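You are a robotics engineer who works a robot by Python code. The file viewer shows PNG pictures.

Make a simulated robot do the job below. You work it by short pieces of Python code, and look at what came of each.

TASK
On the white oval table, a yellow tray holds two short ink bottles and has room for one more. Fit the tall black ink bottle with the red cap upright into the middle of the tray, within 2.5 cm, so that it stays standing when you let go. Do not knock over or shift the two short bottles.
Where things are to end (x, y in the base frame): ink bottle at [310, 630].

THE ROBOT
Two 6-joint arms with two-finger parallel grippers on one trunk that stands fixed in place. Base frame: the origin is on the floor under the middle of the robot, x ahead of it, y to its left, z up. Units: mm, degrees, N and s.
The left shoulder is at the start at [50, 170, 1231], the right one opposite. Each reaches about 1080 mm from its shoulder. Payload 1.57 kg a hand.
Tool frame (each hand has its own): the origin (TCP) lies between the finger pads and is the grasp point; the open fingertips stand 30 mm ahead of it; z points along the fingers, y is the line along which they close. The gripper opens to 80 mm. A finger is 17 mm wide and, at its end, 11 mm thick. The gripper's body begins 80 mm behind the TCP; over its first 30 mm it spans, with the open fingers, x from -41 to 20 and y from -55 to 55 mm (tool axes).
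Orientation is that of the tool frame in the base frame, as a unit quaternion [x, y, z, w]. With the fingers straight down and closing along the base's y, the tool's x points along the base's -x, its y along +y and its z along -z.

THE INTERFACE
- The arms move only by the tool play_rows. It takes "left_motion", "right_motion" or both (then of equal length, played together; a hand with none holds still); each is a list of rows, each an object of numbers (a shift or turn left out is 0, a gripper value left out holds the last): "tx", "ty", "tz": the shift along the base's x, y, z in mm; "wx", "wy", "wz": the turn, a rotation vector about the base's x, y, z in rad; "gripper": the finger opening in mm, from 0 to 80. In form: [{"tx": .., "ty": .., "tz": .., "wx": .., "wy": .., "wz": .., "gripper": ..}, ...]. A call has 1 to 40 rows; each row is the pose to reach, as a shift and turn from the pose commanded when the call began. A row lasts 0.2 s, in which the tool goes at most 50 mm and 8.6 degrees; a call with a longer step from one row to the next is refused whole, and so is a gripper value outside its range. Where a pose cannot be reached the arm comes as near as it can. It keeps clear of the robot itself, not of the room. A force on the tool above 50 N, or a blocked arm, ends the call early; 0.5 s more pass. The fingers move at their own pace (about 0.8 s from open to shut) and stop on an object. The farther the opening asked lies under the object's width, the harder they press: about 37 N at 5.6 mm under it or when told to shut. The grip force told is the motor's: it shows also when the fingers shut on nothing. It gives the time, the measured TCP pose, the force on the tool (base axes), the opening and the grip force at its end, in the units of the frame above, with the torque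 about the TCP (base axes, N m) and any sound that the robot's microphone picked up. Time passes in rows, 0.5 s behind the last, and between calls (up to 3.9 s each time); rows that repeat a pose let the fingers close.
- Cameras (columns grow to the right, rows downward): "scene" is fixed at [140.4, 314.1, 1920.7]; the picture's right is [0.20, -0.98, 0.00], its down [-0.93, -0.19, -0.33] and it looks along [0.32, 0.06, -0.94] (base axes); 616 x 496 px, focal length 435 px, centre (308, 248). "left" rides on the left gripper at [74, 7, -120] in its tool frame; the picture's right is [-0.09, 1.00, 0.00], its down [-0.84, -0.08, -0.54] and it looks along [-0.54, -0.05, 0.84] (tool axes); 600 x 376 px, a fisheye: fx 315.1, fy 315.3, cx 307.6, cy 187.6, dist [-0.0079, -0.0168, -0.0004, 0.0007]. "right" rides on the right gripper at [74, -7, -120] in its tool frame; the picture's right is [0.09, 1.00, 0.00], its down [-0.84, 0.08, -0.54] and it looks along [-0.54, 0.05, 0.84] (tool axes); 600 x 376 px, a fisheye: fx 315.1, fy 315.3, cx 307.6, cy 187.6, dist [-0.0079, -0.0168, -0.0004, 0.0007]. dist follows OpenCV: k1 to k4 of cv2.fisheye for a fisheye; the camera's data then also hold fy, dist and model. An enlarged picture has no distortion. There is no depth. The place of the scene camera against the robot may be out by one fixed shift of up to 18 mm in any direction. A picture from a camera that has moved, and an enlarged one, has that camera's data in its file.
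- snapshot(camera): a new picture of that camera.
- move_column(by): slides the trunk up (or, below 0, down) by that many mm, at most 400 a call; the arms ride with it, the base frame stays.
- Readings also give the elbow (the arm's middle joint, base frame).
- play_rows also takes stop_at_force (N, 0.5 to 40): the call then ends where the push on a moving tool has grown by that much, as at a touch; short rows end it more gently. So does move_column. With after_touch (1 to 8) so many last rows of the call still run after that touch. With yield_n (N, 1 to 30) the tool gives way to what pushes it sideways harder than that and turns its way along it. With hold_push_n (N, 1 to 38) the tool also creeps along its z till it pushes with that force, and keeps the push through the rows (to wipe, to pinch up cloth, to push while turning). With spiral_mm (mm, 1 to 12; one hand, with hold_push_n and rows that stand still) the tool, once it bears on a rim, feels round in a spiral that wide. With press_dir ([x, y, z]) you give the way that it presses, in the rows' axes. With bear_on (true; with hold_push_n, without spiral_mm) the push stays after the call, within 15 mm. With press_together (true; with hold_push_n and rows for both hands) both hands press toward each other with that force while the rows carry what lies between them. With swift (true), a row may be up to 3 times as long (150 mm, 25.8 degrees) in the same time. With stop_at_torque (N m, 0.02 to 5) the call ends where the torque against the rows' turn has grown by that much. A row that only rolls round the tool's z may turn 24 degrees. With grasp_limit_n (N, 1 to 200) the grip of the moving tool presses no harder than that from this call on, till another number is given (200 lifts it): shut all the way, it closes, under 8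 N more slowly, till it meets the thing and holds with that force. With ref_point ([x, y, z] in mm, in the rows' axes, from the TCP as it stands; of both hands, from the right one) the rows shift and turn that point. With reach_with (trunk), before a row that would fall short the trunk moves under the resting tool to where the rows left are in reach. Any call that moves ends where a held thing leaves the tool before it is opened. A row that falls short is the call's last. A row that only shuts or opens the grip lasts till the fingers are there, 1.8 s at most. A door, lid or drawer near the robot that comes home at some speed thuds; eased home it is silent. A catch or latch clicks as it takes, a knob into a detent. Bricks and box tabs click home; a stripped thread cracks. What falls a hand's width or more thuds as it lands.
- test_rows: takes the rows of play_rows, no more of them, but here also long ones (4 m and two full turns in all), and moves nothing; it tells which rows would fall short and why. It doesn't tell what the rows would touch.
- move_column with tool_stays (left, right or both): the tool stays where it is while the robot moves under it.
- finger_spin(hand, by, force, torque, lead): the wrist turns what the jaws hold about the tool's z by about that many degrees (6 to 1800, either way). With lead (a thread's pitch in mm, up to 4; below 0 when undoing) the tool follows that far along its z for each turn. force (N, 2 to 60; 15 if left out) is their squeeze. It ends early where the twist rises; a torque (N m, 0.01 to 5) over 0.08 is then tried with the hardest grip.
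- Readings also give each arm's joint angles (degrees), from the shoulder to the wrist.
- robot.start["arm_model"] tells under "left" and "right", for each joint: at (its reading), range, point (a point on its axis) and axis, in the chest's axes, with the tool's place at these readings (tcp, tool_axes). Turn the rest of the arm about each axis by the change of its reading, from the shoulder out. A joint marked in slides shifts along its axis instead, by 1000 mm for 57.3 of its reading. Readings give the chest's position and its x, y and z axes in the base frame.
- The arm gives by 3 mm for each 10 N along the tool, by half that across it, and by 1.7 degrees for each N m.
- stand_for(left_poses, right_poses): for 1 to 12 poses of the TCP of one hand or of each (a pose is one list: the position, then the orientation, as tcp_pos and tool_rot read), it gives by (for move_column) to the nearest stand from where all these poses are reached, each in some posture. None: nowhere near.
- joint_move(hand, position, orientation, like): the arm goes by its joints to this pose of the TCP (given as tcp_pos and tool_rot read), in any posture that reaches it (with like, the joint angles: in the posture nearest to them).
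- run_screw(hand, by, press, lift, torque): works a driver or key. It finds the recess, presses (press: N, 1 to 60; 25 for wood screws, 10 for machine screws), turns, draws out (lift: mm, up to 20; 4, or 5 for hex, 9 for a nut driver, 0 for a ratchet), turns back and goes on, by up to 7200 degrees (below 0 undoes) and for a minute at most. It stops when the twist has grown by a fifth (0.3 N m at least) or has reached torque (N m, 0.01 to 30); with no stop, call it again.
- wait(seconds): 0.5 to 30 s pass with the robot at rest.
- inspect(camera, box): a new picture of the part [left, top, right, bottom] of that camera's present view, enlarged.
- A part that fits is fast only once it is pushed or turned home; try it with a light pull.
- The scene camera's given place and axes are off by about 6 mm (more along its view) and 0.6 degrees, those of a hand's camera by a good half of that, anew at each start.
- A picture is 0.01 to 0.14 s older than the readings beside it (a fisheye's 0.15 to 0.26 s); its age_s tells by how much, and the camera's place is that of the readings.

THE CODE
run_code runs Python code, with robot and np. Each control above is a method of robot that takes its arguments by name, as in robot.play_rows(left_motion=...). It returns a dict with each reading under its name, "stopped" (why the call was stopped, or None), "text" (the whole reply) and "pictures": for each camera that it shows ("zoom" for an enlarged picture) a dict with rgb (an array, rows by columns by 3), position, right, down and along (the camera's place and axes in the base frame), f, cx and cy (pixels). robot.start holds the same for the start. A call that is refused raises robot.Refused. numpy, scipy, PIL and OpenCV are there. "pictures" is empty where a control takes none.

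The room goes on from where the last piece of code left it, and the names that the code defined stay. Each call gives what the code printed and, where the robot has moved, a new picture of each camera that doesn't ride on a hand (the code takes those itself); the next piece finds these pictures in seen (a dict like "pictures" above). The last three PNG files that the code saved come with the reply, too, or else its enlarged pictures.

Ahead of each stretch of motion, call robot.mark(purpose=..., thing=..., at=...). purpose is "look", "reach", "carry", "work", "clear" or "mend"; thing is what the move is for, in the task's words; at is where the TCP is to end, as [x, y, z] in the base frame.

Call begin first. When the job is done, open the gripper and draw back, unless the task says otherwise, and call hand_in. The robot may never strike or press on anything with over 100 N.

Request:
begin()

```text
The code runs in /workdir/runs/start0.
clock: 0.0
left_tcp_pos: [415.3, 584.9, 1009.9]
left_tool_rot: [0.0, 1.0, 0.0, -0.001]
left_wrist_force: [-0.5, 0.0, 0.0]
left_ft_torque: [0.03, -0.01, 0.0]
left_gripper_width: 80.0
left_grasp_force: 0.1
left_joint angles: [48.7, 0.0, 4.3, 4.3, 0.0, -90.0, -48.7]
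left_elbow: [345.0, 509.2, 1231.7]
right_tcp_pos: [793.6, -169.3, 1009.4]
right_tool_rot: [0.0, 1.0, -0.001, -0.001]
right_wrist_force: [-0.3, -1.1, -0.8]
right_ft_torque: [0.01, 0.01, 0.0]
right_gripper_width: 80.0
right_grasp_force: 0.0
right_joint angles: [0.0, 0.0, 8.8, 10.8, 0.0, -90.0, 0.0]
right_elbow: [691.4, -169.7, 1231.3]
trunk travel left (down, up): [-736.0, 234.0]
chest position: [1.3, 1.4, 1230.7]
chest axes: [[1.0, 0.0, -0.0012], [0.0, 1.0, -0.0006], [0.0012, 0.0006, 1.0]]
at 0 s; pictures: scene
```

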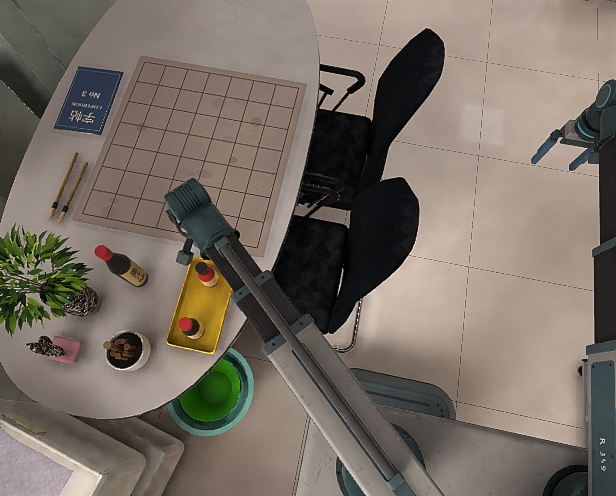

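```python
from PIL import Image
import json
print(robot.start.keys())
print(robot.start["arm_model"])
s=robot.snapshot(camera="left")
print(s['text'])
pl0=s['pictures']['left']
print({k:v for k,v in pl0.items() if k!='rgb'})
Image.fromarray(pl0['rgb']).save('l0.png')
z=robot.inspect(camera="scene",box=[80,220,260,365])
pz0=z['pictures']['zoom']
print({k:v for k,v in pz0.items() if k!='rgb'}, pz0['rgb'].shape)
Image.fromarray(pz0['rgb']).save('z0.png')
ps=robot.start['pictures']['scene']
print({k:v for k,v in ps.items() if k!='rgb'})
```

```text
dict_keys(['stopped', 'text', 'clock', 'left_tcp_pos', 'left_tool_rot', 'left_wrist_force', 'left_ft_torque', 'left_gripper_width', 'left_grasp_force', 'left_joint angles', 'left_elbow', 'right_tcp_pos', 'right_tool_rot', 'right_wrist_force', 'right_ft_torque', 'right_gripper_width', 'right_grasp_force', 'right_joint angles', 'right_elbow', 'trunk travel left (down, up)', 'chest position', 'chest axes', 'pictures', 'arm_model'])
{'left': {'at': [48.74, 0.01, 4.33, 4.33, 0.01, -89.99, -48.74], 'range': [[-107.0, 107.0], [0.0, 0.0], [0.0, 14.0], [0.0, 14.0], [-164.0, 164.0], [-115.0, 115.0], [-172.0, 172.0]], 'point': [[48.6, 169.3, -109.1], [48.5, 169.2, 0.9], [283.0, 436.5, 1.4], [346.0, 508.3, 1.5], [346.0, 508.3, 1.5], [411.9, 583.4, 1.6], [412.0, 583.5, -63.4]], 'axis': [[-0.0012, -0.0006, 1.0], [0.0, 0.0, 0.0], [0.6595, 0.7517, 0.0013], [0.6595, 0.7517, 0.0013], [-0.6595, -0.7517, -0.0013], [0.7517, -0.6595, 0.0007], [-0.0015, -0.0007, 1.0]], 'slides': [False, False, True, True, False, False, False], 'tcp': [412.2, 583.6, -218.4], 'tool_axes': [[-1.0, 0.0, -0.0015], [0.0, 1.0, 0.0007], [0.0015, 0.0007, -1.0]]}, 'right': {'at': [0.0, 0.01, 8.78, 10.83, 0.0, -89.99, 0.0], 'range': [[-107.0, 107.0], [0.0, 0.0], [0.0, 14.0], [0.0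, 14.0], [-164.0, 164.0], [-115.0, 115.0], [-172.0, 172.0]], 'point': [[48.6, -170.7, -109.3], [48.5, -170.8, 0.7], [481.6, -170.8, 1.2], [690.7, -170.8, 1.5], [690.7, -170.8, 1.5], [790.7, -170.8, 1.6], [790.8, -170.7, -63.4]], 'axis': [[0.0012, 0.0006, -1.0], [0.0, 0.0, 0.0], [1.0, 0.0, 0.0013], [1.0, 0.0, 0.0013], [1.0, 0.0, 0.0013], [0.0, -1.0, -0.0006], [0.0014, 0.0006, -1.0]], 'slides': [False, False, True, True, False, False, False], 'tcp': [791.0, -170.7, -218.4], 'tool_axes': [[-1.0, 0.0, -0.0014], [0.0, 1.0, 0.0006], [0.0014, 0.0006, -1.0]]}}
taken
{'position': array([ 340.6,  590.3, 1129. ]), 'right': array([9.240e-02, 9.957e-01, 1.000e-04]), 'down': array([ 0.8381, -0.0778,  0.54  ]), 'along': array([ 0.5377, -0.0498, -0.8417]), 'f': 315.1, 'cx': 307.6, 'cy': 187.6, 'fy': 315.3, 'dist': array([-0.0079, -0.0168, -0.0004,  0.0007]), 'model': 'fisheye', 'age_s': 0.177}
{'position': array([ 140.4,  314.1, 1920.7]), 'right': array([ 0.1976, -0.9803,  0.    ]), 'down': array([-0.9261, -0.1867, -0.3278]), 'along': array([ 0.3214,  0.0648, -0.9447]), 'f': 1486.7, 'cx': 780.1, 'cy': 95.8, 'age_s': 0.022} (496, 616, 3)
{'position': array([ 140.4,  314.1, 1920.7]), 'right': array([ 0.1976, -0.9803,  0.    ]), 'down': array([-0.9261, -0.1867, -0.3278]), 'along': array([ 0.3214,  0.0648, -0.9447]), 'f': 434.6, 'cx': 308.0, 'cy': 248.0, 'age_s': 0.022}
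at 0 s; pictures: l0.png, z0.png
```

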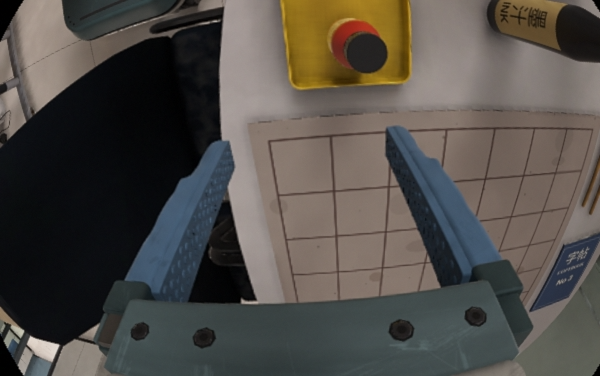

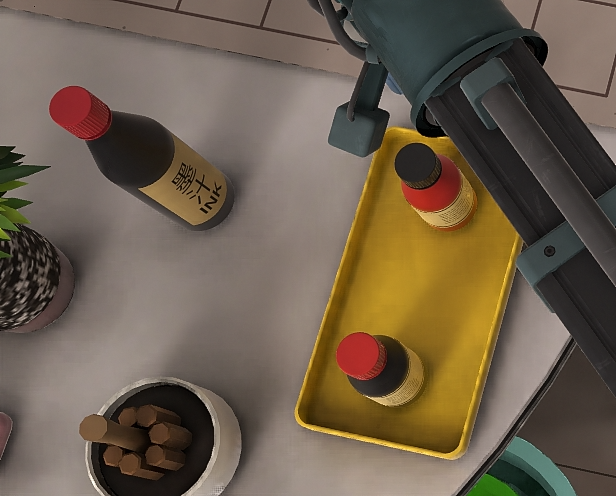

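```python
def insp(cam,box,name):
    z=robot.inspect(camera=cam,box=box)
    p=z['pictures']['zoom']
    im=Image.fromarray(p['rgb']); im.save(name)
    print(name,p['rgb'].shape,{k:v for k,v in p.items() if k!='rgb'})
    return p
pa=insp('scene',[80,230,165,298],'a.png')
pb=insp('left',[460,0,600,88],'b.png')
pc=insp('left',[230,0,470,150],'c.png')
```

```text
a.png (496, 616, 3) {'position': array([ 140.4,  314.1, 1920.7]), 'right': array([ 0.1976, -0.9803,  0.    ]), 'down': array([-0.9261, -0.1867, -0.3278]), 'along': array([ 0.3214,  0.0648, -0.9447]), 'f': 3149.8, 'cx': 1652.3, 'cy': 132.0, 'age_s': 0.022}
b.png (600, 600, 3) {'position': array([ 340.6,  590.3, 1129. ]), 'right': array([9.240e-02, 9.957e-01, 1.000e-04]), 'down': array([ 0.8381, -0.0778,  0.54  ]), 'along': array([ 0.5377, -0.0498, -0.8417]), 'f': 335.9, 'cx': -120.6, 'cy': 720.2, 'age_s': 0.177}
c.png (600, 600, 3) {'position': array([ 340.6,  590.3, 1129. ]), 'right': array([9.240e-02, 9.957e-01, 1.000e-04]), 'down': array([ 0.8381, -0.0778,  0.54  ]), 'along': array([ 0.5377, -0.0498, -0.8417]), 'f': 625.8, 'cx': 181.0, 'cy': 579.4, 'age_s': 0.177}
at 0 s; pictures: a.png, b.png, c.png
```

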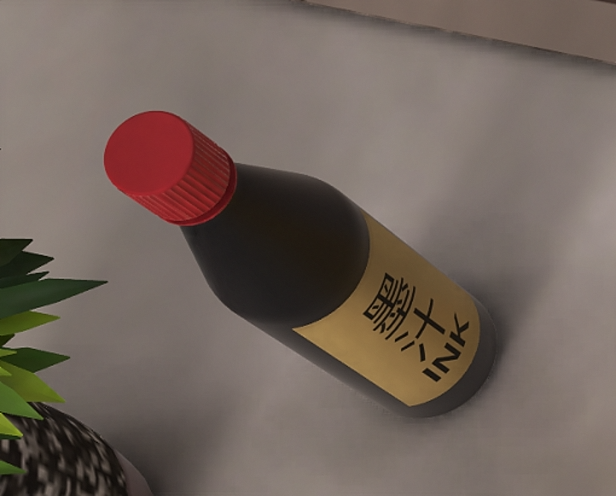

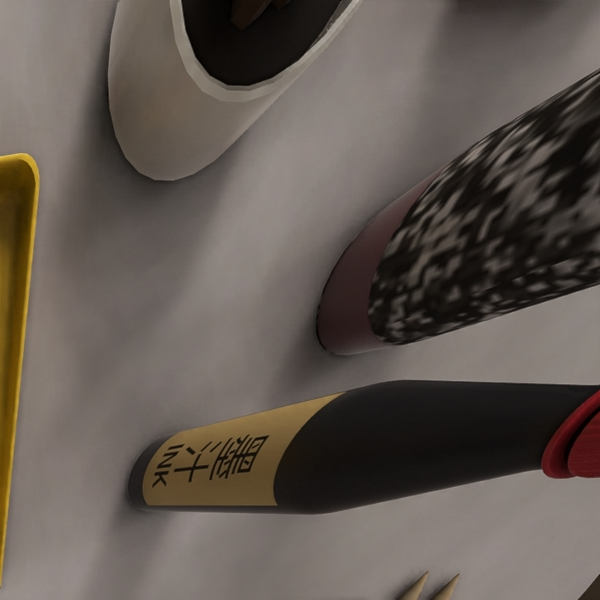

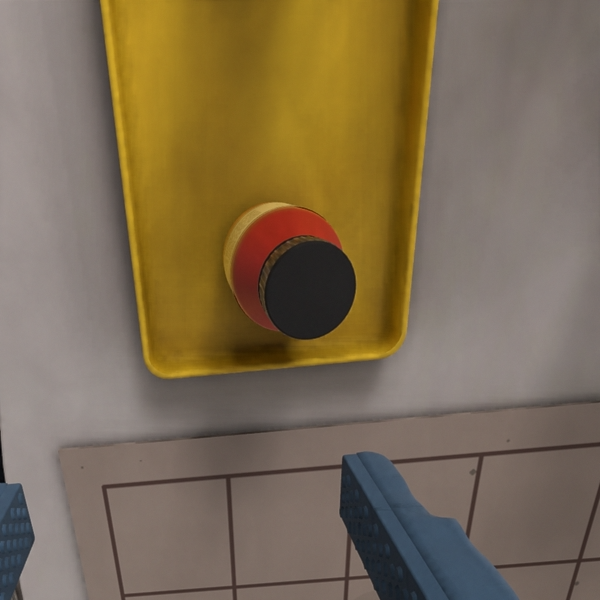

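```python
import cv2
def ray(p,u,v):
    if p.get('model')=='fisheye':
        K=np.array([[p['f'],0,p['cx']],[0,p['fy'],p['cy']],[0,0,1]])
        xy=cv2.fisheye.undistortPoints(np.array([[[u,v]]],float),K,np.array(p['dist']))[0,0]
    else: xy=((u-p['cx'])/p['f'],(v-p['cy'])/p['f'])
    d=p['right']*xy[0]+p['down']*xy[1]+p['along']
    return np.array(p['position']),d/np.linalg.norm(d)
def proj(p,X):
    X=np.atleast_2d(X)-p['position']
    c=np.stack([X@p['right'],X@p['down'],X@p['along']],1)
    if p.get('model')=='fisheye':
        r=np.hypot(c[:,0],c[:,1]);th=np.arctan2(r,c[:,2]);k=p['dist']
        td=th*(1+k[0]*th**2+k[1]*th**4+k[2]*th**6+k[3]*th**8)
        return np.stack([p['cx']+p['f']*td*c[:,0]/r,p['cy']+p['fy']*td*c[:,1]/r],1)
    return np.stack([p['cx']+p['f']*c[:,0]/c[:,2],p['cy']+p['f']*c[:,1]/c[:,2]],1)
def tri(*rs):
    A=np.zeros((3,3));b=np.zeros(3)
    for o,d in rs:
        M=np.eye(3)-np.outer(d,d);A+=M;b+=M@o
    X=np.linalg.solve(A,b)
    return X.round(1),[round(float(np.linalg.norm(np.cross(X-o,d))),1) for o,d in rs]
def onz(p,u,v,z):
    o,d=ray(p,u,v);return (o+d*(z-o[2])/d[2]).round(1)
print('black cap',tri(ray(pz0,415,162),ray(pc,310,289)))
print('tray near-left corner',tri(ray(pz0,298,421),ray(pb,35,158)))
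print('tray far-left corner',tri(ray(pz0,389,129),ray(pc,401,351)))
print('label corner bottom',tri(ray(pa,411,406),ray(pb,174,434)))
print('label corner top',tri(ray(pa,293,328),ray(pb,345,393)))
print('N',tri(ray(pa,445,354),ray(pb,166,463)))
pd=insp('scene',[40,140,170,245],'d.png')
pe=insp('left',[480,80,600,230],'e.png')
pf=insp('scene',[155,250,275,360],'f.png')
```

```text
black cap (array([374.1, 621.5, 936.6]), [4.7, 4.7])
tray near-left corner (array([199.2, 682.5, 828.4]), [1.0, 1.0])
tray far-left corner (array([460.2, 731.5, 677.9]), [5.1, 5.1])
label corner bottom (array([320.8, 799.3, 828.1]), [3.6, 3.6])
label corner top (array([321.1, 802.8, 925.4]), [3.8, 3.8])
N (array([337.4, 784.4, 849.9]), [3.4, 3.4])
d.png (496, 616, 3) {'position': array([ 140.4,  314.1, 1920.7]), 'right': array([ 0.1976, -0.9803,  0.    ]), 'down': array([-0.9261, -0.1867, -0.3278]), 'along': array([ 0.3214,  0.0648, -0.9447]), 'f': 2053.1, 'cx': 1266.9, 'cy': 510.2, 'age_s': 0.022}
e.png (600, 600, 3) {'position': array([ 340.6,  590.3, 1129. ]), 'right': array([9.240e-02, 9.957e-01, 1.000e-04]), 'down': array([ 0.8381, -0.0778,  0.54  ]), 'along': array([ 0.5377, -0.0498, -0.8417]), 'f': 670.5, 'cx': -412.4, 'cy': 417.7, 'age_s': 0.177}
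f.png (496, 616, 3) {'position': array([ 140.4,  314.1, 1920.7]), 'right': array([ 0.1976, -0.9803,  0.    ]), 'down': array([-0.9261, -0.1867, -0.3278]), 'along': array([ 0.3214,  0.0648, -0.9447]), 'f': 1959.8, 'cx': 727.3, 'cy': -9.0, 'age_s': 0.022}
at 0 s; pictures: d.png, e.png, f.png
```

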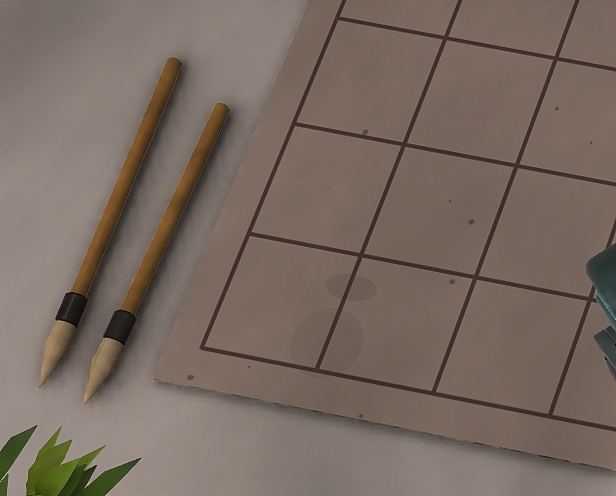

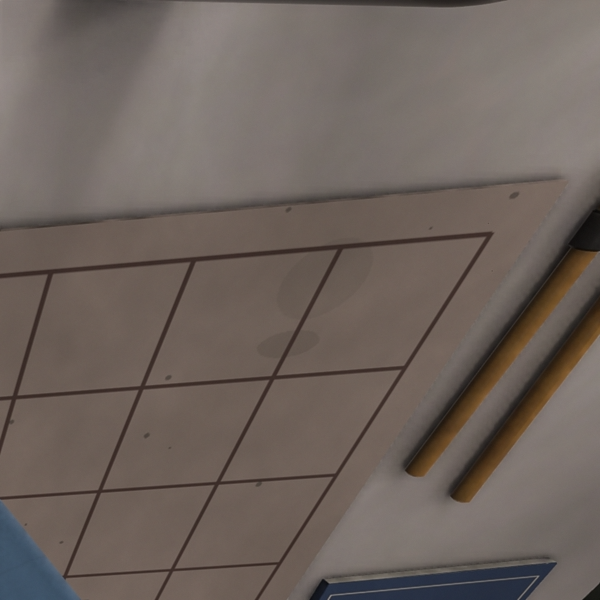

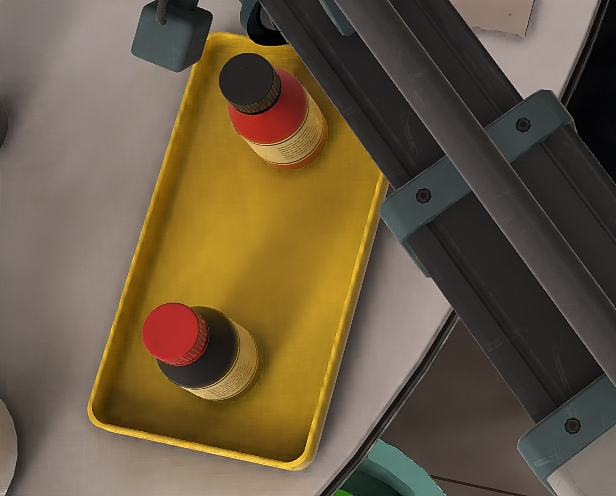

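```python
pairs=[(pd,(202,348),pe,(491,234)),(pd,(250,234),pe,(404,367)),(pd,(295,124),pe,(335,475)),(pd,(339,19),pe,(278,564)),
(pd,(318,370),pe,(340,248)),(pd,(362,255),pe,(273,377)),(pd,(404,144),pe,(219,483)),(pd,(435,392),pe,(194,261)),(pd,(551,414),pe,(51,273)),(pd,(475,277),pe,(142,387)),
(pf,(526,38),pc,(59,448))]
for a,ua,b,ub in pairs: print(tri(ray(a,*ua),ray(b,*ub)))
pg=insp('scene',[190,150,310,265],'g.png')
ph=insp('left',[230,90,470,310],'h.png')
pi_=insp('left',[400,0,600,60],'i.png')
```

```text
(array([ 492.9, 1035.4,  794. ]), [5.5, 5.5])
(array([ 572.1, 1038.7,  789.5]), [5.7, 5.7])
(array([ 652.2, 1041.4,  786.4]), [5.5, 5.5])
(array([ 731.1, 1041.4,  785.7]), [5.0, 5.0])
(array([493.5, 963.3, 793.3]), [5.4, 5.4])
(array([573.4, 968.8, 786.9]), [5.7, 5.7])
(array([653.9, 972. , 783.7]), [5.5, 5.5])
(array([493.9, 891.2, 792.8]), [5.5, 5.5])
(array([497.9, 825.2, 782.3]), [5.5, 5.5])
(array([576.7, 900.5, 780. ]), [5.1, 5.1])
(array([471.4, 506.7, 776.7]), [3.8, 3.8])
g.png (496, 616, 3) {'position': array([ 140.4,  314.1, 1920.7]), 'right': array([ 0.1976, -0.9803,  0.    ]), 'down': array([-0.9261, -0.1867, -0.3278]), 'along': array([ 0.3214,  0.0648, -0.9447]), 'f': 1874.6, 'cx': 558.2, 'cy': 422.7, 'age_s': 0.022}
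h.png (600, 600, 3) {'position': array([ 340.6,  590.3, 1129. ]), 'right': array([9.240e-02, 9.957e-01, 1.000e-04]), 'down': array([ 0.8381, -0.0778,  0.54  ]), 'along': array([ 0.5377, -0.0498, -0.8417]), 'f': 688.0, 'cx': 182.7, 'cy': 265.1, 'age_s': 0.177}
i.png (600, 600, 3) {'position': array([ 340.6,  590.3, 1129. ]), 'right': array([9.240e-02, 9.957e-01, 1.000e-04]), 'down': array([ 0.8381, -0.0778,  0.54  ]), 'along': array([ 0.5377, -0.0498, -0.8417]), 'f': 329.2, 'cx': -106.1, 'cy': 705.7, 'age_s': 0.177}
at 0 s; pictures: g.png, h.png, i.png
```

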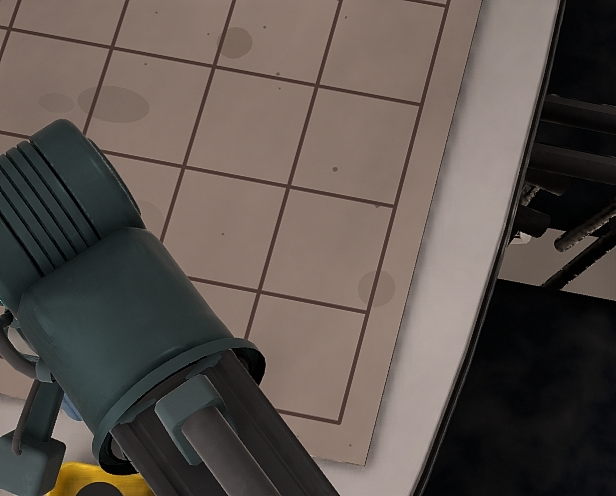

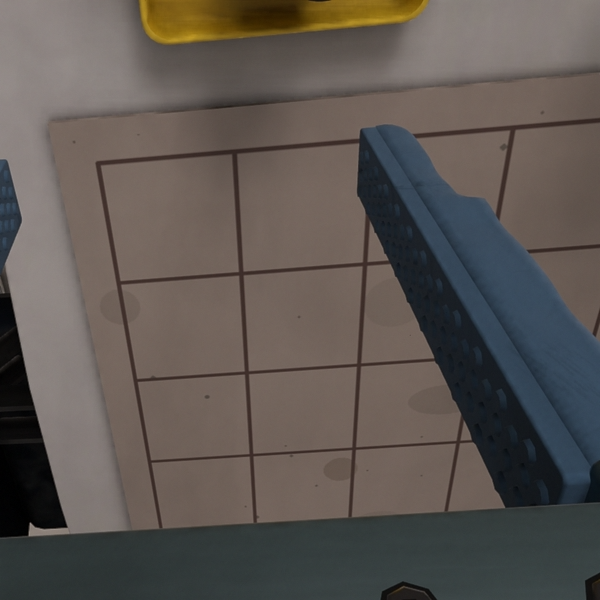

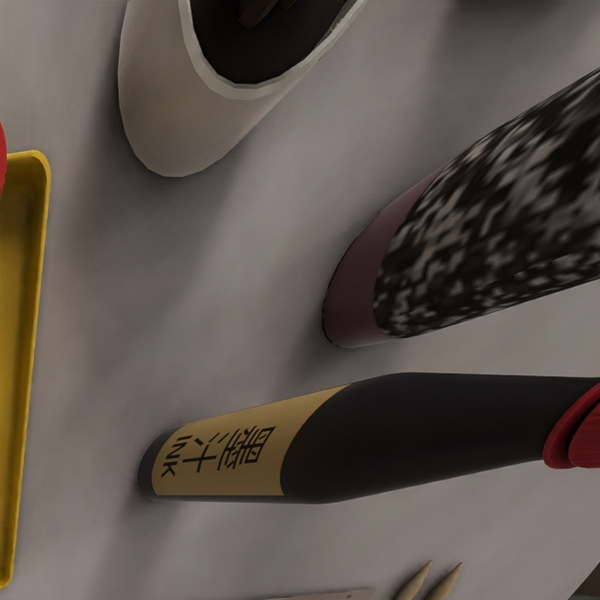

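```python
from scipy.optimize import least_squares
from scipy.spatial.transform import Rotation as Rot
pairs+= [(pg,(341,422),ph,(99,163)),(pg,(367,312),ph,(120,283)),(pg,(394,206),ph,(137,380)),(pg,(420,104),ph,(151,461)),
(pg,(260,292),ph,(241,273)),(pg,(289,186),ph,(247,373)),(pg,(317,85),ph,(252,455)),(pg,(184,166),ph,(359,366)),(pg,(215,66),ph,(354,449)),(pg,(112,47),ph,(458,442)),(pg,(335,169),ph,(207,397))]
free=[(pf,(247,78),pc,(310,289)),(pa,(411,406),pb,(174,434)),(pa,(293,328),pb,(345,393)),(pz0,(298,421),pb,(35,158))]
def adj(p,sh,rv):
    q=dict(p);R=Rot.from_rotvec(rv).as_matrix()
    q['position']=p['position']+sh
    for k in('right','down','along'):q[k]=R@p[k]
    return q
def onz_(p,u,v,z):
    o,d=ray(p,u,v);return (o+d*(z-o[2])/d[2])
def res(x):
    r=[]
    for a,ua,b,ub in pairs:
        A=adj(a,x[0:3],x[3:6]);B=adj(b,x[6:9],x[9:12])
        r+=list((onz_(A,*ua,x[12])-onz_(B,*ub,x[12]))[:2]/0.7)
    for a,ua,b,ub in free:
        A=adj(a,x[0:3],x[3:6]);B=adj(b,x[6:9],x[9:12])
        o1,d1=ray(A,*ua);o2,d2=ray(B,*ub);n=np.cross(d1,d2);n/=np.linalg.norm(n)
        r.append((o1-o2)@n/1.5)
    r+=list(x[0:3]/9)+list(x[3:6]/0.007)+list(x[6:9]/2.5)+list(x[9:12]/0.004)
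    return np.array(r)
x0=np.zeros(13);x0[12]=790
sol=least_squares(res,x0,x_scale=[1]*3+[.001]*3+[1]*3+[.001]*3+[1]);x=sol.x
print(x.round(4),np.sqrt(np.diag(np.linalg.inv(sol.jac.T@sol.jac))).round(4));print(sol.fun.round(1))
S=lambda p:adj(p,x[0:3],x[3:6]);H=lambda p:adj(p,x[6:9],x[9:12])
for a,ua,b,ub in free: print(tri(ray(S(a),*ua),ray(H(b),*ub)))
zt=x[12]
for uv in [(298,421),(460,457),(389,129)]: print(onz(S(pz0),*uv,zt+15))
for uv in [(152,374),(401,351)]: print(onz(H(pc),*uv,zt+15))
print('base',onz(S(pa),436,355,zt))
for z in range(960,1040,10): print(onz(S(pa),148,152,z))
```

```text
[-5.137100e+00  5.403200e+00 -1.352200e+00 -3.300000e-03  3.200000e-03
  2.800000e-03  3.964000e-01 -4.169000e-01  1.042000e-01 -1.900000e-03
  3.600000e-03 -4.000000e-04  7.899188e+02] [4.9006e+00 5.3226e+00 8.4728e+00 4.1000e-03 3.9000e-03 3.5000e-03
 2.4312e+00 2.4365e+00 2.4890e+00 2.1000e-03 2.4000e-03 3.5000e-03
 5.0085e+00]
[-0.2 -0.1  0.4  0.3  0.1  0.4 -1.3 -0.3 -0.4 -0.1  0.9 -0.   0.5 -0.5
 -0.  -1.   0.8 -0.1  0.6  1.2 -0.6 -1.6  0.4 -1.1 -0.7  0.5  0.1  0.3
  0.7  0.3 -0.4  0.  -0.3  0.2  0.3 -0.2 -1.   0.5 -0.1 -0.4  0.6  0.6
 -0.7  0.8 -0.2  1.3  0.1  0.1 -0.6  0.6 -0.2 -0.5  0.5  0.4  0.2 -0.2
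  0.  -0.5  0.9 -0.1]
(array([373. , 626.6, 916.6]), [0.1, 0.1])
(array([316.5, 814.4, 800.8]), [1.0, 1.0])
(array([316.5, 812.8, 911.7]), [0.1, 0.1])
(array([190.2, 688. , 811.8]), [0.1, 0.1])
[190.6 690.4 804.9]
[189.5 566.6 804.9]
[421.2 688.8 804.9]
[421.9 566.9 804.9]
[422.2 691.6 804.9]
base [339.3 817.3 789.9]
[354.2 854.4 960. ]
[351.9 848.9 970. ]
[349.6 843.3 980. ]
[347.3 837.7 990. ]
[ 345.   832.1 1000. ]
[ 342.8  826.6 1010. ]
[ 340.5  821.  1020. ]
[ 338.2  815.4 1030. ]
at 0 s; pictures: none, as the robot has not moved
```

```python
from PIL import ImageDraw
def draw(p,cx,cy,prof,name,extra=()):
    im=Image.fromarray(p['rgb']).resize((p['rgb'].shape[1]*2,p['rgb'].shape[0]*2),Image.LANCZOS);d=ImageDraw.Draw(im)
    t=np.linspace(0,2*np.pi,60)
    for (cx_,cy_,pr) in [(cx,cy,prof)]+list(extra):
      for z,r in pr:
        uv=proj(p,np.stack([cx_+r*np.cos(t),cy_+r*np.sin(t),z+0*t],1))*2+0.5
        d.line([tuple(a) for a in uv],fill=(0,255,0),width=1)
    im.save(name)
prof=[(790,24),(940,25),(997,15),(1026,14)]
draw(S(pa),339.3,817.3,prof,'a.png')
pj=insp('scene',[0,205,170,385],'j.png')
pk=insp('left',[560,0,600,40],'k.png')
print('vase',onz(S(ps),84,301,790))
for z in (950,1000,1050,1100,1150): print(z,onz(S(ps),30,277,z),onz(S(pa),107,282,z))
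print('short2',onz(S(pf),172,333,916),onz(S(pf),172,333,900),onz(S(pf),218,362,793),onz(S(pf),287,130,793))
for rows in ([dict(tz=30)],[dict(tz=70)],[dict(tx=-76,ty=232,wz=1.57)],[dict(tx=-76,ty=232,tz=0)],[dict(tz=-30)]):
    print(rows,robot.test_rows(left_motion=rows)['text'])
```

```text
j.png (496, 616, 3) {'position': array([ 140.4,  314.1, 1920.7]), 'right': array([ 0.1976, -0.9803,  0.    ]), 'down': array([-0.9261, -0.1867, -0.3278]), 'along': array([ 0.3214,  0.0648, -0.9447]), 'f': 1197.6, 'cx': 848.7, 'cy': 118.5, 'age_s': 0.022}
k.png (600, 600, 3) {'position': array([ 340.6,  590.3, 1129. ]), 'right': array([9.240e-02, 9.957e-01, 1.000e-04]), 'down': array([ 0.8381, -0.0778,  0.54  ]), 'along': array([ 0.5377, -0.0498, -0.8417]), 'f': 415.8, 'cx': -291.8, 'cy': 891.4, 'age_s': 0.177}
vase [251.9 942.5 790. ]
950 [263.4 996.2 950. ] [312.2 857.4 950. ]
1000 [ 256.8  961.3 1000. ] [ 303.1  829.7 1000. ]
1050 [ 250.2  926.4 1050. ] [ 294.   801.9 1050. ]
1100 [ 243.6  891.5 1100. ] [ 284.8  774.2 1100. ]
1150 [ 237.   856.6 1150. ] [ 275.7  746.4 1150. ]
short2 [235.  626.5 916. ] [236.6 631.4 900. ] [236.6 633.7 793. ] [376.2 632.3 793. ]
[{'tz': 30}] left hand would fall short: row 1 (row 1: the arm can't take that pose from this posture; short by 30.0 mm and 0.0 degrees; no clear posture reaches the last pose from here; it does with the tool turned by [-30.0, 0.0, 0.0] degrees about the base axes; with reach_with the robot looks for a place from which the rows are in reach)
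[{'tz': 70}] left hand would fall short: row 1 (row 1: the arm can't take that pose from this posture; short by 70.0 mm and 0.0 degrees; no clear posture reaches the last pose from here; with reach_with the robot looks for a place from which the rows are in reach)
[{'tx': -76, 'ty': 232, 'wz': 1.57}] every row is in reach
[{'tx': -76, 'ty': 232, 'tz': 0}] every row is in reach
[{'tz': -30}] left hand would fall short: row 1 (row 1: the arm can't take that pose from this posture; short by 30.0 mm and 0.0 degrees; no clear posture reaches the last pose from here; with reach_with the robot looks for a place from which the rows are in reach)
at 0 s; pictures: scene, a.png, j.png, k.png
```

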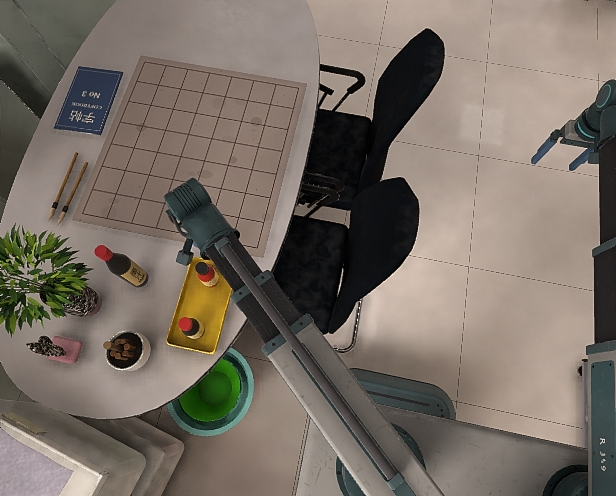

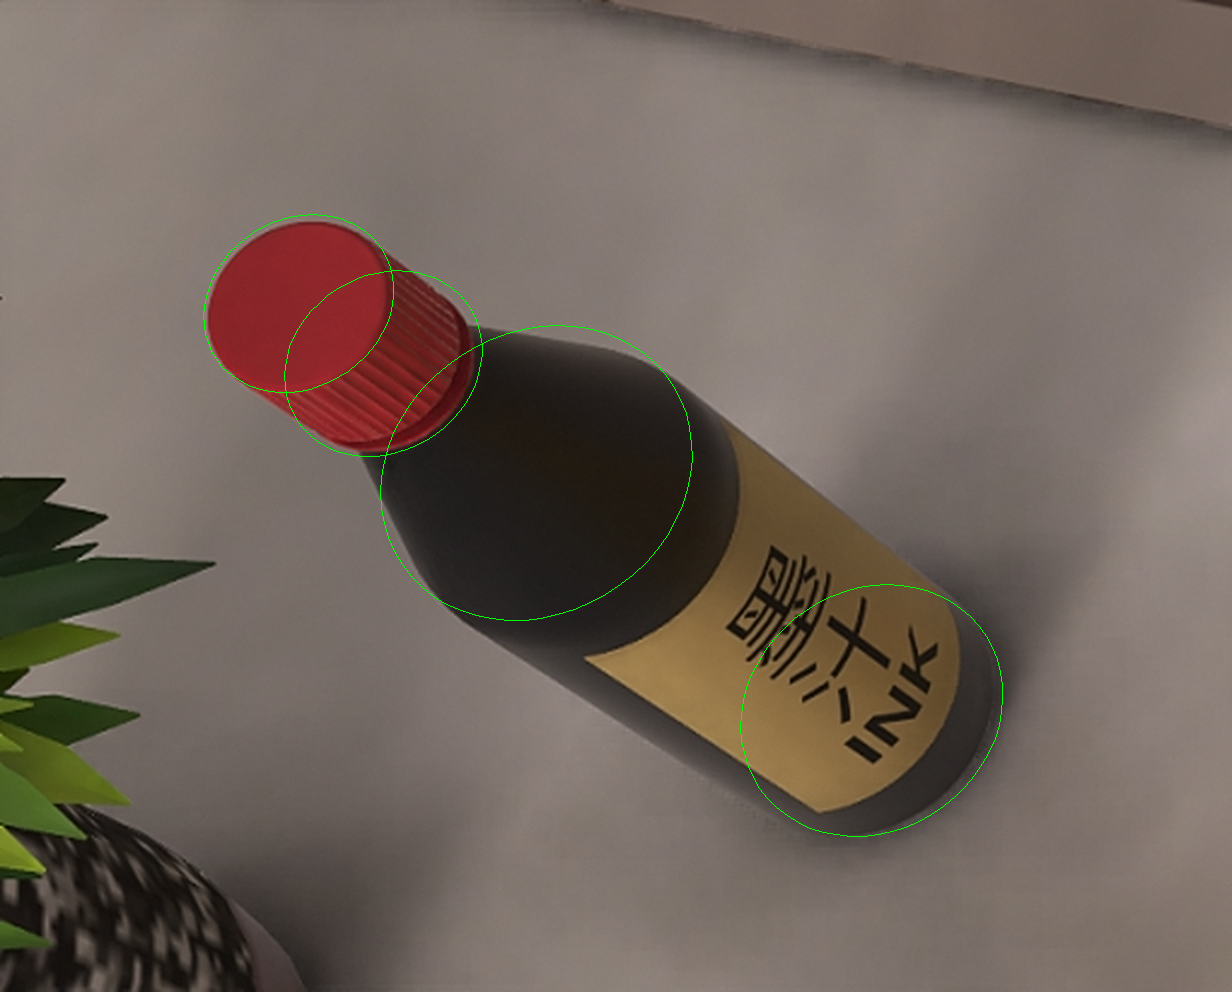

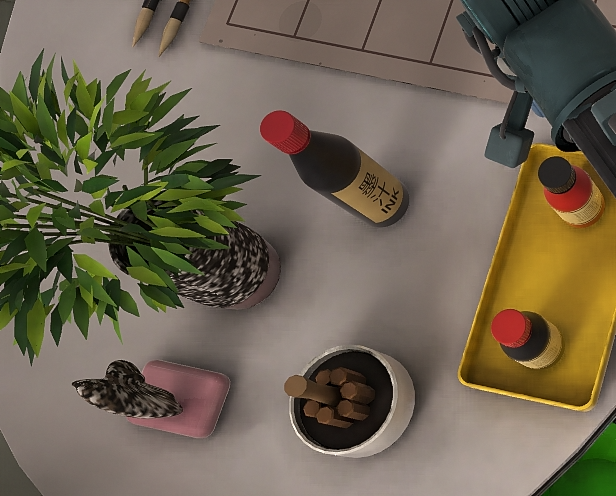

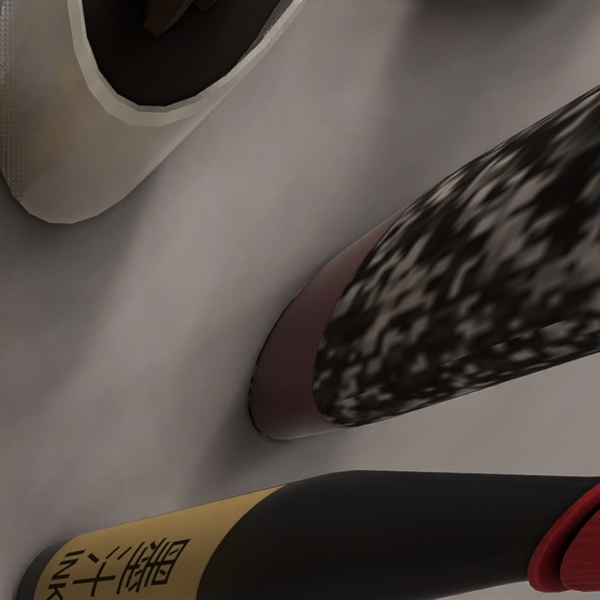

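```python
a=np.radians(35);u=np.array([-np.sin(a),np.cos(a),0]);yc=np.array([np.cos(a),np.sin(a),0])
th=np.radians(40)
B=np.array([339.3,817.3,1011.])
P0=np.array(robot.start['left_tcp_pos']);R0=Rot.from_quat(robot.start['left_tool_rot'])
pre=B-70*u
rows=[];N=12
for i in range(1,N+1):
    t=i/N;s=t*t*(3-2*t)
    dR=Rot.from_rotvec(yc*th*s)*Rot.from_rotvec([0,0,np.radians(-55)*s])
    w=dR.as_rotvec();d=(pre-P0)*s
    rows.append(dict(tx=d[0],ty=d[1],tz=220*(1-np.cos(th*s)),wx=w[0],wy=w[1],wz=w[2],gripper=80-22*min(1,2*t)))
Rg=(dR*R0).as_matrix();print(Rg.round(3),pre,rows[-1])
print(max(np.degrees((Rot.from_rotvec([b['wx'],b['wy'],b['wz']])*Rot.from_rotvec([c['wx'],c['wy'],c['wz']]).inv()).magnitude()) for b,c in zip(rows[1:],rows)))
print(robot.test_rows(left_motion=rows)['text'])
im=Image.fromarray(pj['rgb']);d=ImageDraw.Draw(im)
import itertools
def box(lo,hi):
    C=np.array(list(itertools.product(*zip(lo,hi))));W=B+C@Rg.T;uv=proj(S(pj),W)
    for i in range(8):
        for j in range(i):
            if (C[i]!=C[j]).sum()==1:d.line([tuple(uv[i]),tuple(uv[j])],fill=(0,255,255))
box([-41,-55,-160],[20,55,-80]);box([-9,29,-80],[9,42,30]);box([-9,-42,-80],[9,-29,30]);box([58,-10,-145],[96,24,-110])
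im.save('j.png')
```

```text
[[-0.439  0.819 -0.37 ]
 [ 0.626  0.574  0.528]
 [ 0.644  0.    -0.765]] [ 379.45035054  759.9593569  1011.        ] {'tx': np.float64(-35.8496494554268), 'ty': np.float64(175.0593568997706), 'tz': np.float64(51.47022251382484), 'wx': np.float64(0.334639938722561), 'wy': np.float64(0.6428373412567658), 'wz': np.float64(-0.9194156752879149), 'gripper': 58}
8.42049035467115
every row is in reach
at 0 s; pictures: scene, j.png
```

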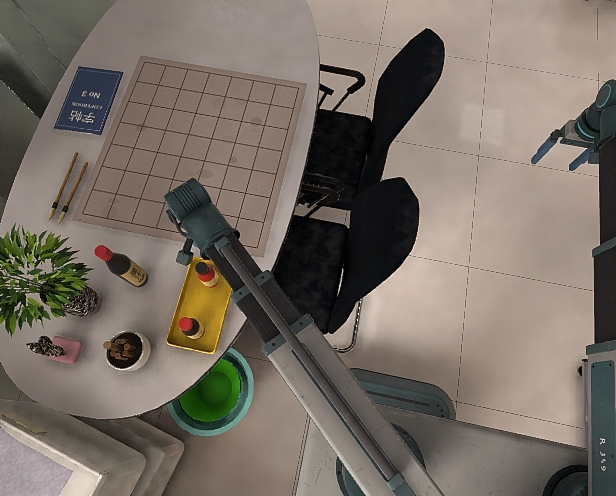

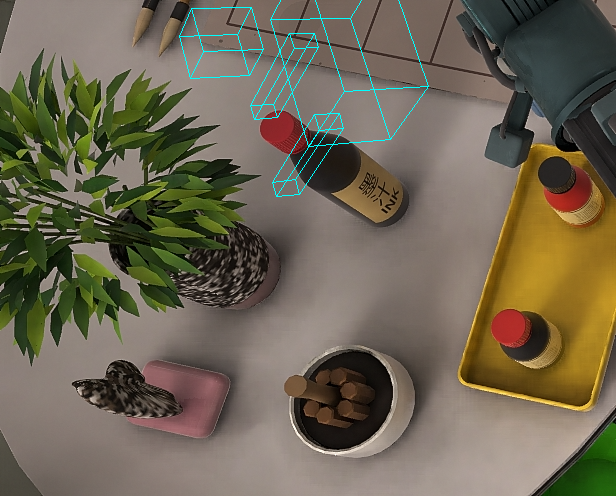

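```python
robot.mark(purpose="reach",thing="tall black ink bottle with the red cap",at=[339,817,1011])
rows=[{k:float(v) for k,v in r.items()} for r in rows]
r=robot.play_rows(left_motion=rows);print(r['text'])
p1=robot.snapshot(camera='left')['pictures']['left'];Image.fromarray(p1['rgb']).save('l1.png')
print(proj(p1,[[339,817,1026],[339,817,790]]))
c=proj(p1,[339,817,980])[0]
p1z=insp('left',[int(c[0]-110),max(0,int(c[1]-110)),int(c[0]+110),max(0,int(c[1]-110))+220],'l1z.png')
```

```text
clock: 3.0
left_tcp_pos: [378.8, 758.4, 1059.6]
left_tool_rot: [0.435, 0.833, 0.156, -0.304]
left_wrist_force: [-0.8, 0.0, -0.3]
left_ft_torque: [0.01, -0.01, -0.01]
left_gripper_width: 58.2
left_grasp_force: 0.1
left_joint angles: [49.2, 0.0, 6.4, 6.4, -39.0, -80.9, -101.1]
left_elbow: [392.5, 567.3, 1230.8]
right_tcp_pos: [793.6, -168.3, 1010.6]
right_tool_rot: [0.0, 1.0, -0.002, -0.001]
right_wrist_force: [-0.4, 0.2, 0.7]
right_ft_torque: [0.02, -0.01, -0.01]
right_gripper_width: 80.0
right_grasp_force: 0.1
right_joint angles: [0.0, 0.0, 8.8, 10.8, 0.0, -90.0, 0.0]
right_elbow: [691.4, -169.7, 1231.3]
left joints allow a turn about the tool's z of: [70.0, -270.0]
trunk travel left (down, up): [-736.0, 234.0]
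chest position: [1.4, 1.5, 1230.7]
chest axes: [[1.0, 0.0, -0.0013], [0.0, 1.0, -0.0008], [0.0013, 0.0008, 1.0]]
[[305.7056177   74.9333164 ]
 [317.8538491  157.39035258]]
l1z.png (600, 600, 3) {'position': array([ 395.8,  745.4, 1199.8]), 'right': array([ 0.857 ,  0.5115, -0.0627]), 'down': array([ 0.5022, -0.8562, -0.1212]), 'along': array([-0.1156,  0.0724, -0.9906]), 'f': 710.9, 'cx': 295.5, 'cy': 517.7, 'age_s': 0.171}
at 3 s; pictures: scene, l1.png, l1z.png
```

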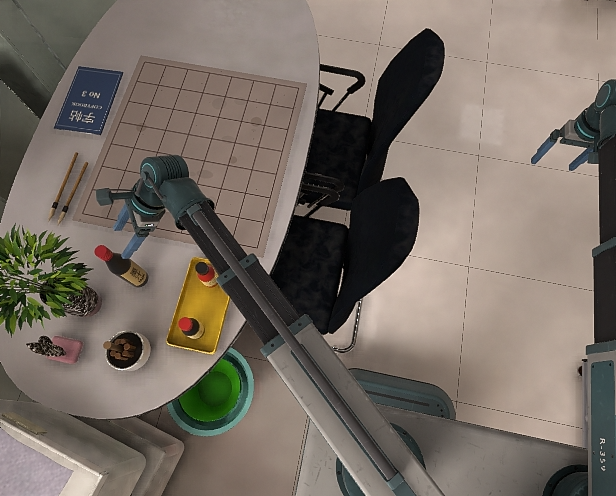

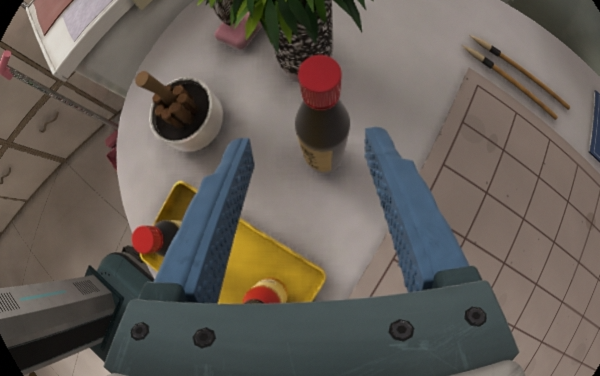

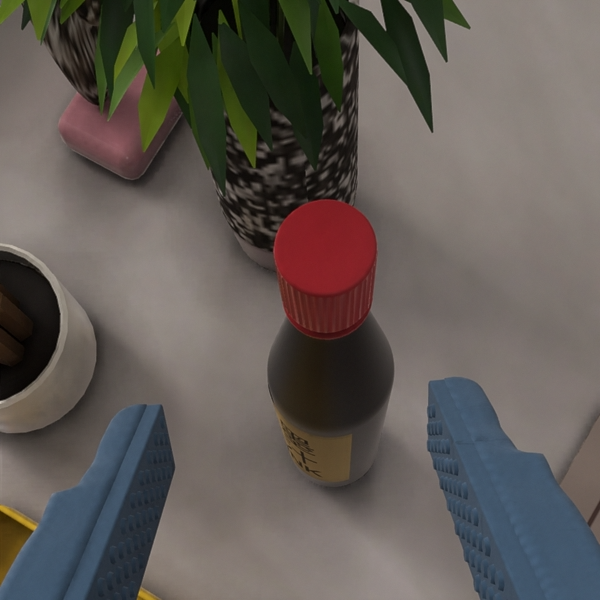

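```python
r1=r
print('cap',tri(ray(S(pa),149,153),ray(p1z,325.5,247)))
print('leaf',tri(ray(S(pa),107,282),ray(p1z,224,195)),tri(ray(S(pj),191,88),ray(p1z,433,131)),tri(ray(S(pj),220,125),ray(p1z,433,131)))
pm=insp('left',[400,30,580,210],'m.png')
pn=insp('left',[110,150,340,320],'n.png')
print(proj(pm,[[493,1040,790]]))
```

```text
cap (array([ 342.2,  827.6, 1010.6]), [1.6, 1.6])
leaf (array([303.3, 832.4, 998.4]), [1.6, 1.6]) (array([ 353.3,  880.2, 1025.2]), [13.3, 13.3]) (array([342.5, 894.6, 976.1]), [2.4, 2.4])
m.png (600, 600, 3) {'position': array([ 395.8,  745.4, 1199.8]), 'right': array([ 0.857 ,  0.5115, -0.0627]), 'down': array([ 0.5022, -0.8562, -0.1212]), 'along': array([-0.1156,  0.0724, -0.9906]), 'f': 533.4, 'cx': -161.8, 'cy': 493.4, 'age_s': 0.171}
n.png (600, 600, 3) {'position': array([ 395.8,  745.4, 1199.8]), 'right': array([ 0.857 ,  0.5115, -0.0627]), 'down': array([ 0.5022, -0.8562, -0.1212]), 'along': array([-0.1156,  0.0724, -0.9906]), 'f': 664.2, 'cx': 526.8, 'cy': 169.7, 'age_s': 0.171}
[[171.13573796 296.27290633]]
at 3 s; pictures: m.png, n.png
```

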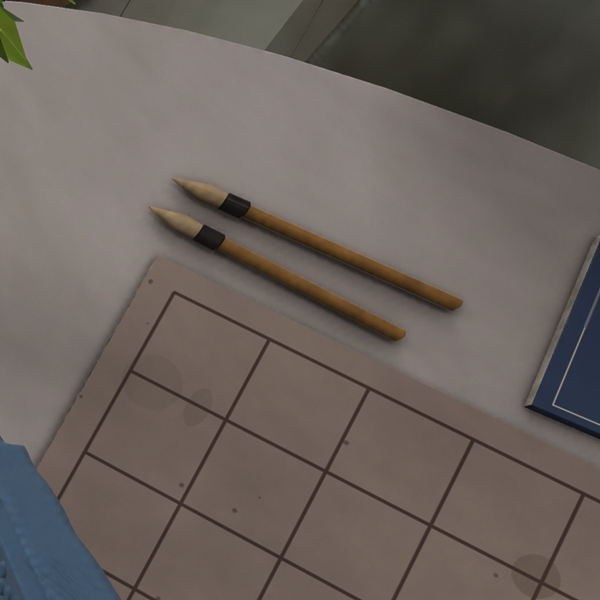

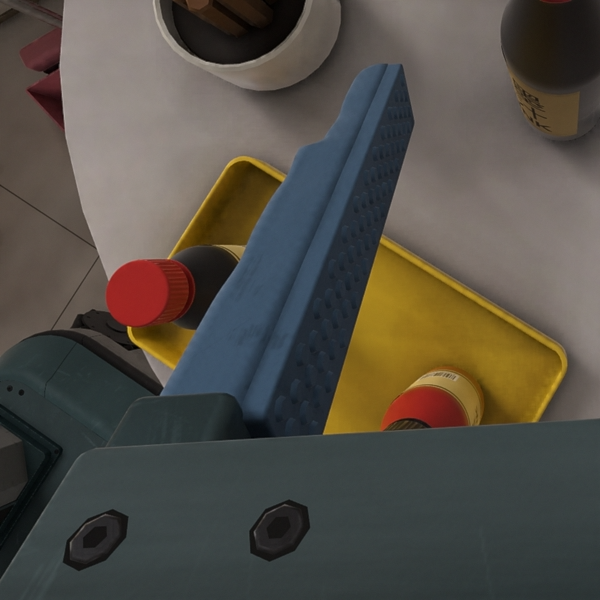

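```python
def adjH(p,sh,rv):
    M=np.stack([p['right'],p['down'],p['along']],1)
    return adj(p,M@sh,M@rv)
def isS(p): return p['position'][2]>1800
def cam(p,x):
    if isS(p): return adj(p,x[0:3],x[3:6])
    q=adjH(p,x[6:9],x[9:12])
    return q
plane=[[(a_,ua),(b_,ub)] for a_,ua,b_,ub in pairs]
for i,uv in {0:(174,293),1:(269,341),2:(369,390),3:(473,441),4:(132,371),5:(226,421),6:(326,472),7:(87,452),9:(182,504)}.items(): plane[i].append((pm,uv))
fr={'blackcap':[(pf,(247,78)),(pc,(310,289))],'redcap2':[(pf,(171,333)),(pn,(137,293))],'cap':[(pa,(149,153)),(p1z,(325.5,247))],
'trayNL':[(pz0,(298,421)),(pb,(35,158)),(pn,(237,157))],'trayFL':[(pf,(213,34)),(pc,(402,351)),(pn,(567,354))],
'labB':[(pa,(411,406)),(pb,(174,434))],'labT':[(pa,(293,328)),(pb,(345,393))],'labT2':[(pb,(276,505)),(p1z,(352,435))],'labB2':[(pb,(149,505)),(p1z,(349,479))]}
def tri_(rs):
    A=np.zeros((3,3));b=np.zeros(3)
    for o,d in rs:
        M=np.eye(3)-np.outer(d,d);A+=M;b+=M@o
    return np.linalg.solve(A,b)
def res(x):
    r=[]
    for obs in plane:
        P=np.array([onz_(cam(p,x),*uv,x[12])[:2] for p,uv in obs]);r+=list(((P-P.mean(0))/0.5).ravel())
    for k,obs in fr.items():
        rs=[ray(cam(p,x),*uv) for p,uv in obs];X=tri_(rs)
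        for o,d in rs:r+=list(np.cross(X-o,d)/(1.0 if 'tray' in k else 0.5))
    r+=list(x[0:3]/9)+list(x[3:6]/0.007)+list(x[6:9]/2.5)+list(x[9:12]/0.004)
    return np.array(r)
sol=least_squares(res,x0,x_scale=[1]*3+[.001]*3+[1]*3+[.001]*3+[1]);x2=sol.x
np.set_printoptions(suppress=True)
print(x2.round(4),np.sqrt(np.diag(np.linalg.inv(sol.jac.T@sol.jac))).round(4),np.sqrt((sol.fun**2).mean()))
for k,obs in fr.items(): print(k,tri(*[ray(cam(p,x2),*uv) for p,uv in obs]))
print('base',onz(cam(pa,x2),436,355,x2[12]))
# finger tips as seen vs model
Rt=Rot.from_quat(r1['left_tool_rot']).as_matrix();Pt=np.array(r1['left_tcp_pos'])
tips=Pt+np.array([[8.5,-29.1,30],[8.5,29.1,30],[-8.5,-29.1,30],[-8.5,29.1,30]])@Rt.T
print(proj(p1z,tips),proj(cam(p1z,x2),tips))
C=tri_([ray(cam(p,x2),*uv) for p,uv in fr['cap']])
prof=[(x2[12],24),(C[2]-88,25),(C[2]-29,14.5),(C[2],14)]
draw(cam(pa,x2),C[0],C[1],prof,'a.png');draw(cam(p1z,x2),C[0],C[1],prof,'b.png');draw(cam(pi_,x2),C[0],C[1],prof,'c.png')
```

```text
[ -5.4028  -1.6534   4.4395   0.0001   0.0013   0.0018  -1.0649   3.662
   2.4301   0.003   -0.0019   0.0012 786.2974] [3.9968 3.2433 6.0793 0.002  0.0027 0.0027 1.5253 1.5976 1.9922 0.0019
 0.0015 0.0025 4.181 ] 0.5729011419009459
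blackcap (array([377.9, 626.7, 911.2]), [0.2, 0.2])
redcap2 (array([238.8, 627.8, 907.1]), [0.5, 0.5])
cap (array([ 344.6,  822. , 1017.6]), [0.1, 0.1])
trayNL (array([193. , 688.3, 808.5]), [0.1, 0.2, 0.0])
trayFL (array([425.9, 690.3, 802.6]), [2.4, 2.0, 1.9])
labB (array([320.6, 815.7, 798. ]), [0.9, 0.9])
labT (array([320.5, 813.7, 910. ]), [0.1, 0.1])
labT2 (array([364.7, 804.4, 910.8]), [0.1, 0.1])
labB2 (array([364.5, 804.5, 807.9]), [0.1, 0.1])
base [343.8 818.9 786.3]
[[169.94372718 414.50928635]
 [423.6494669  392.57808719]
 [183.0526626  478.42065247]
 [423.28627518 458.73833131]] [[174.04900797 399.23099252]
 [431.52999831 376.27624533]
 [187.22670948 464.91708463]
 [430.91284624 444.36111618]]
at 3 s; pictures: a.png, b.png, c.png
```

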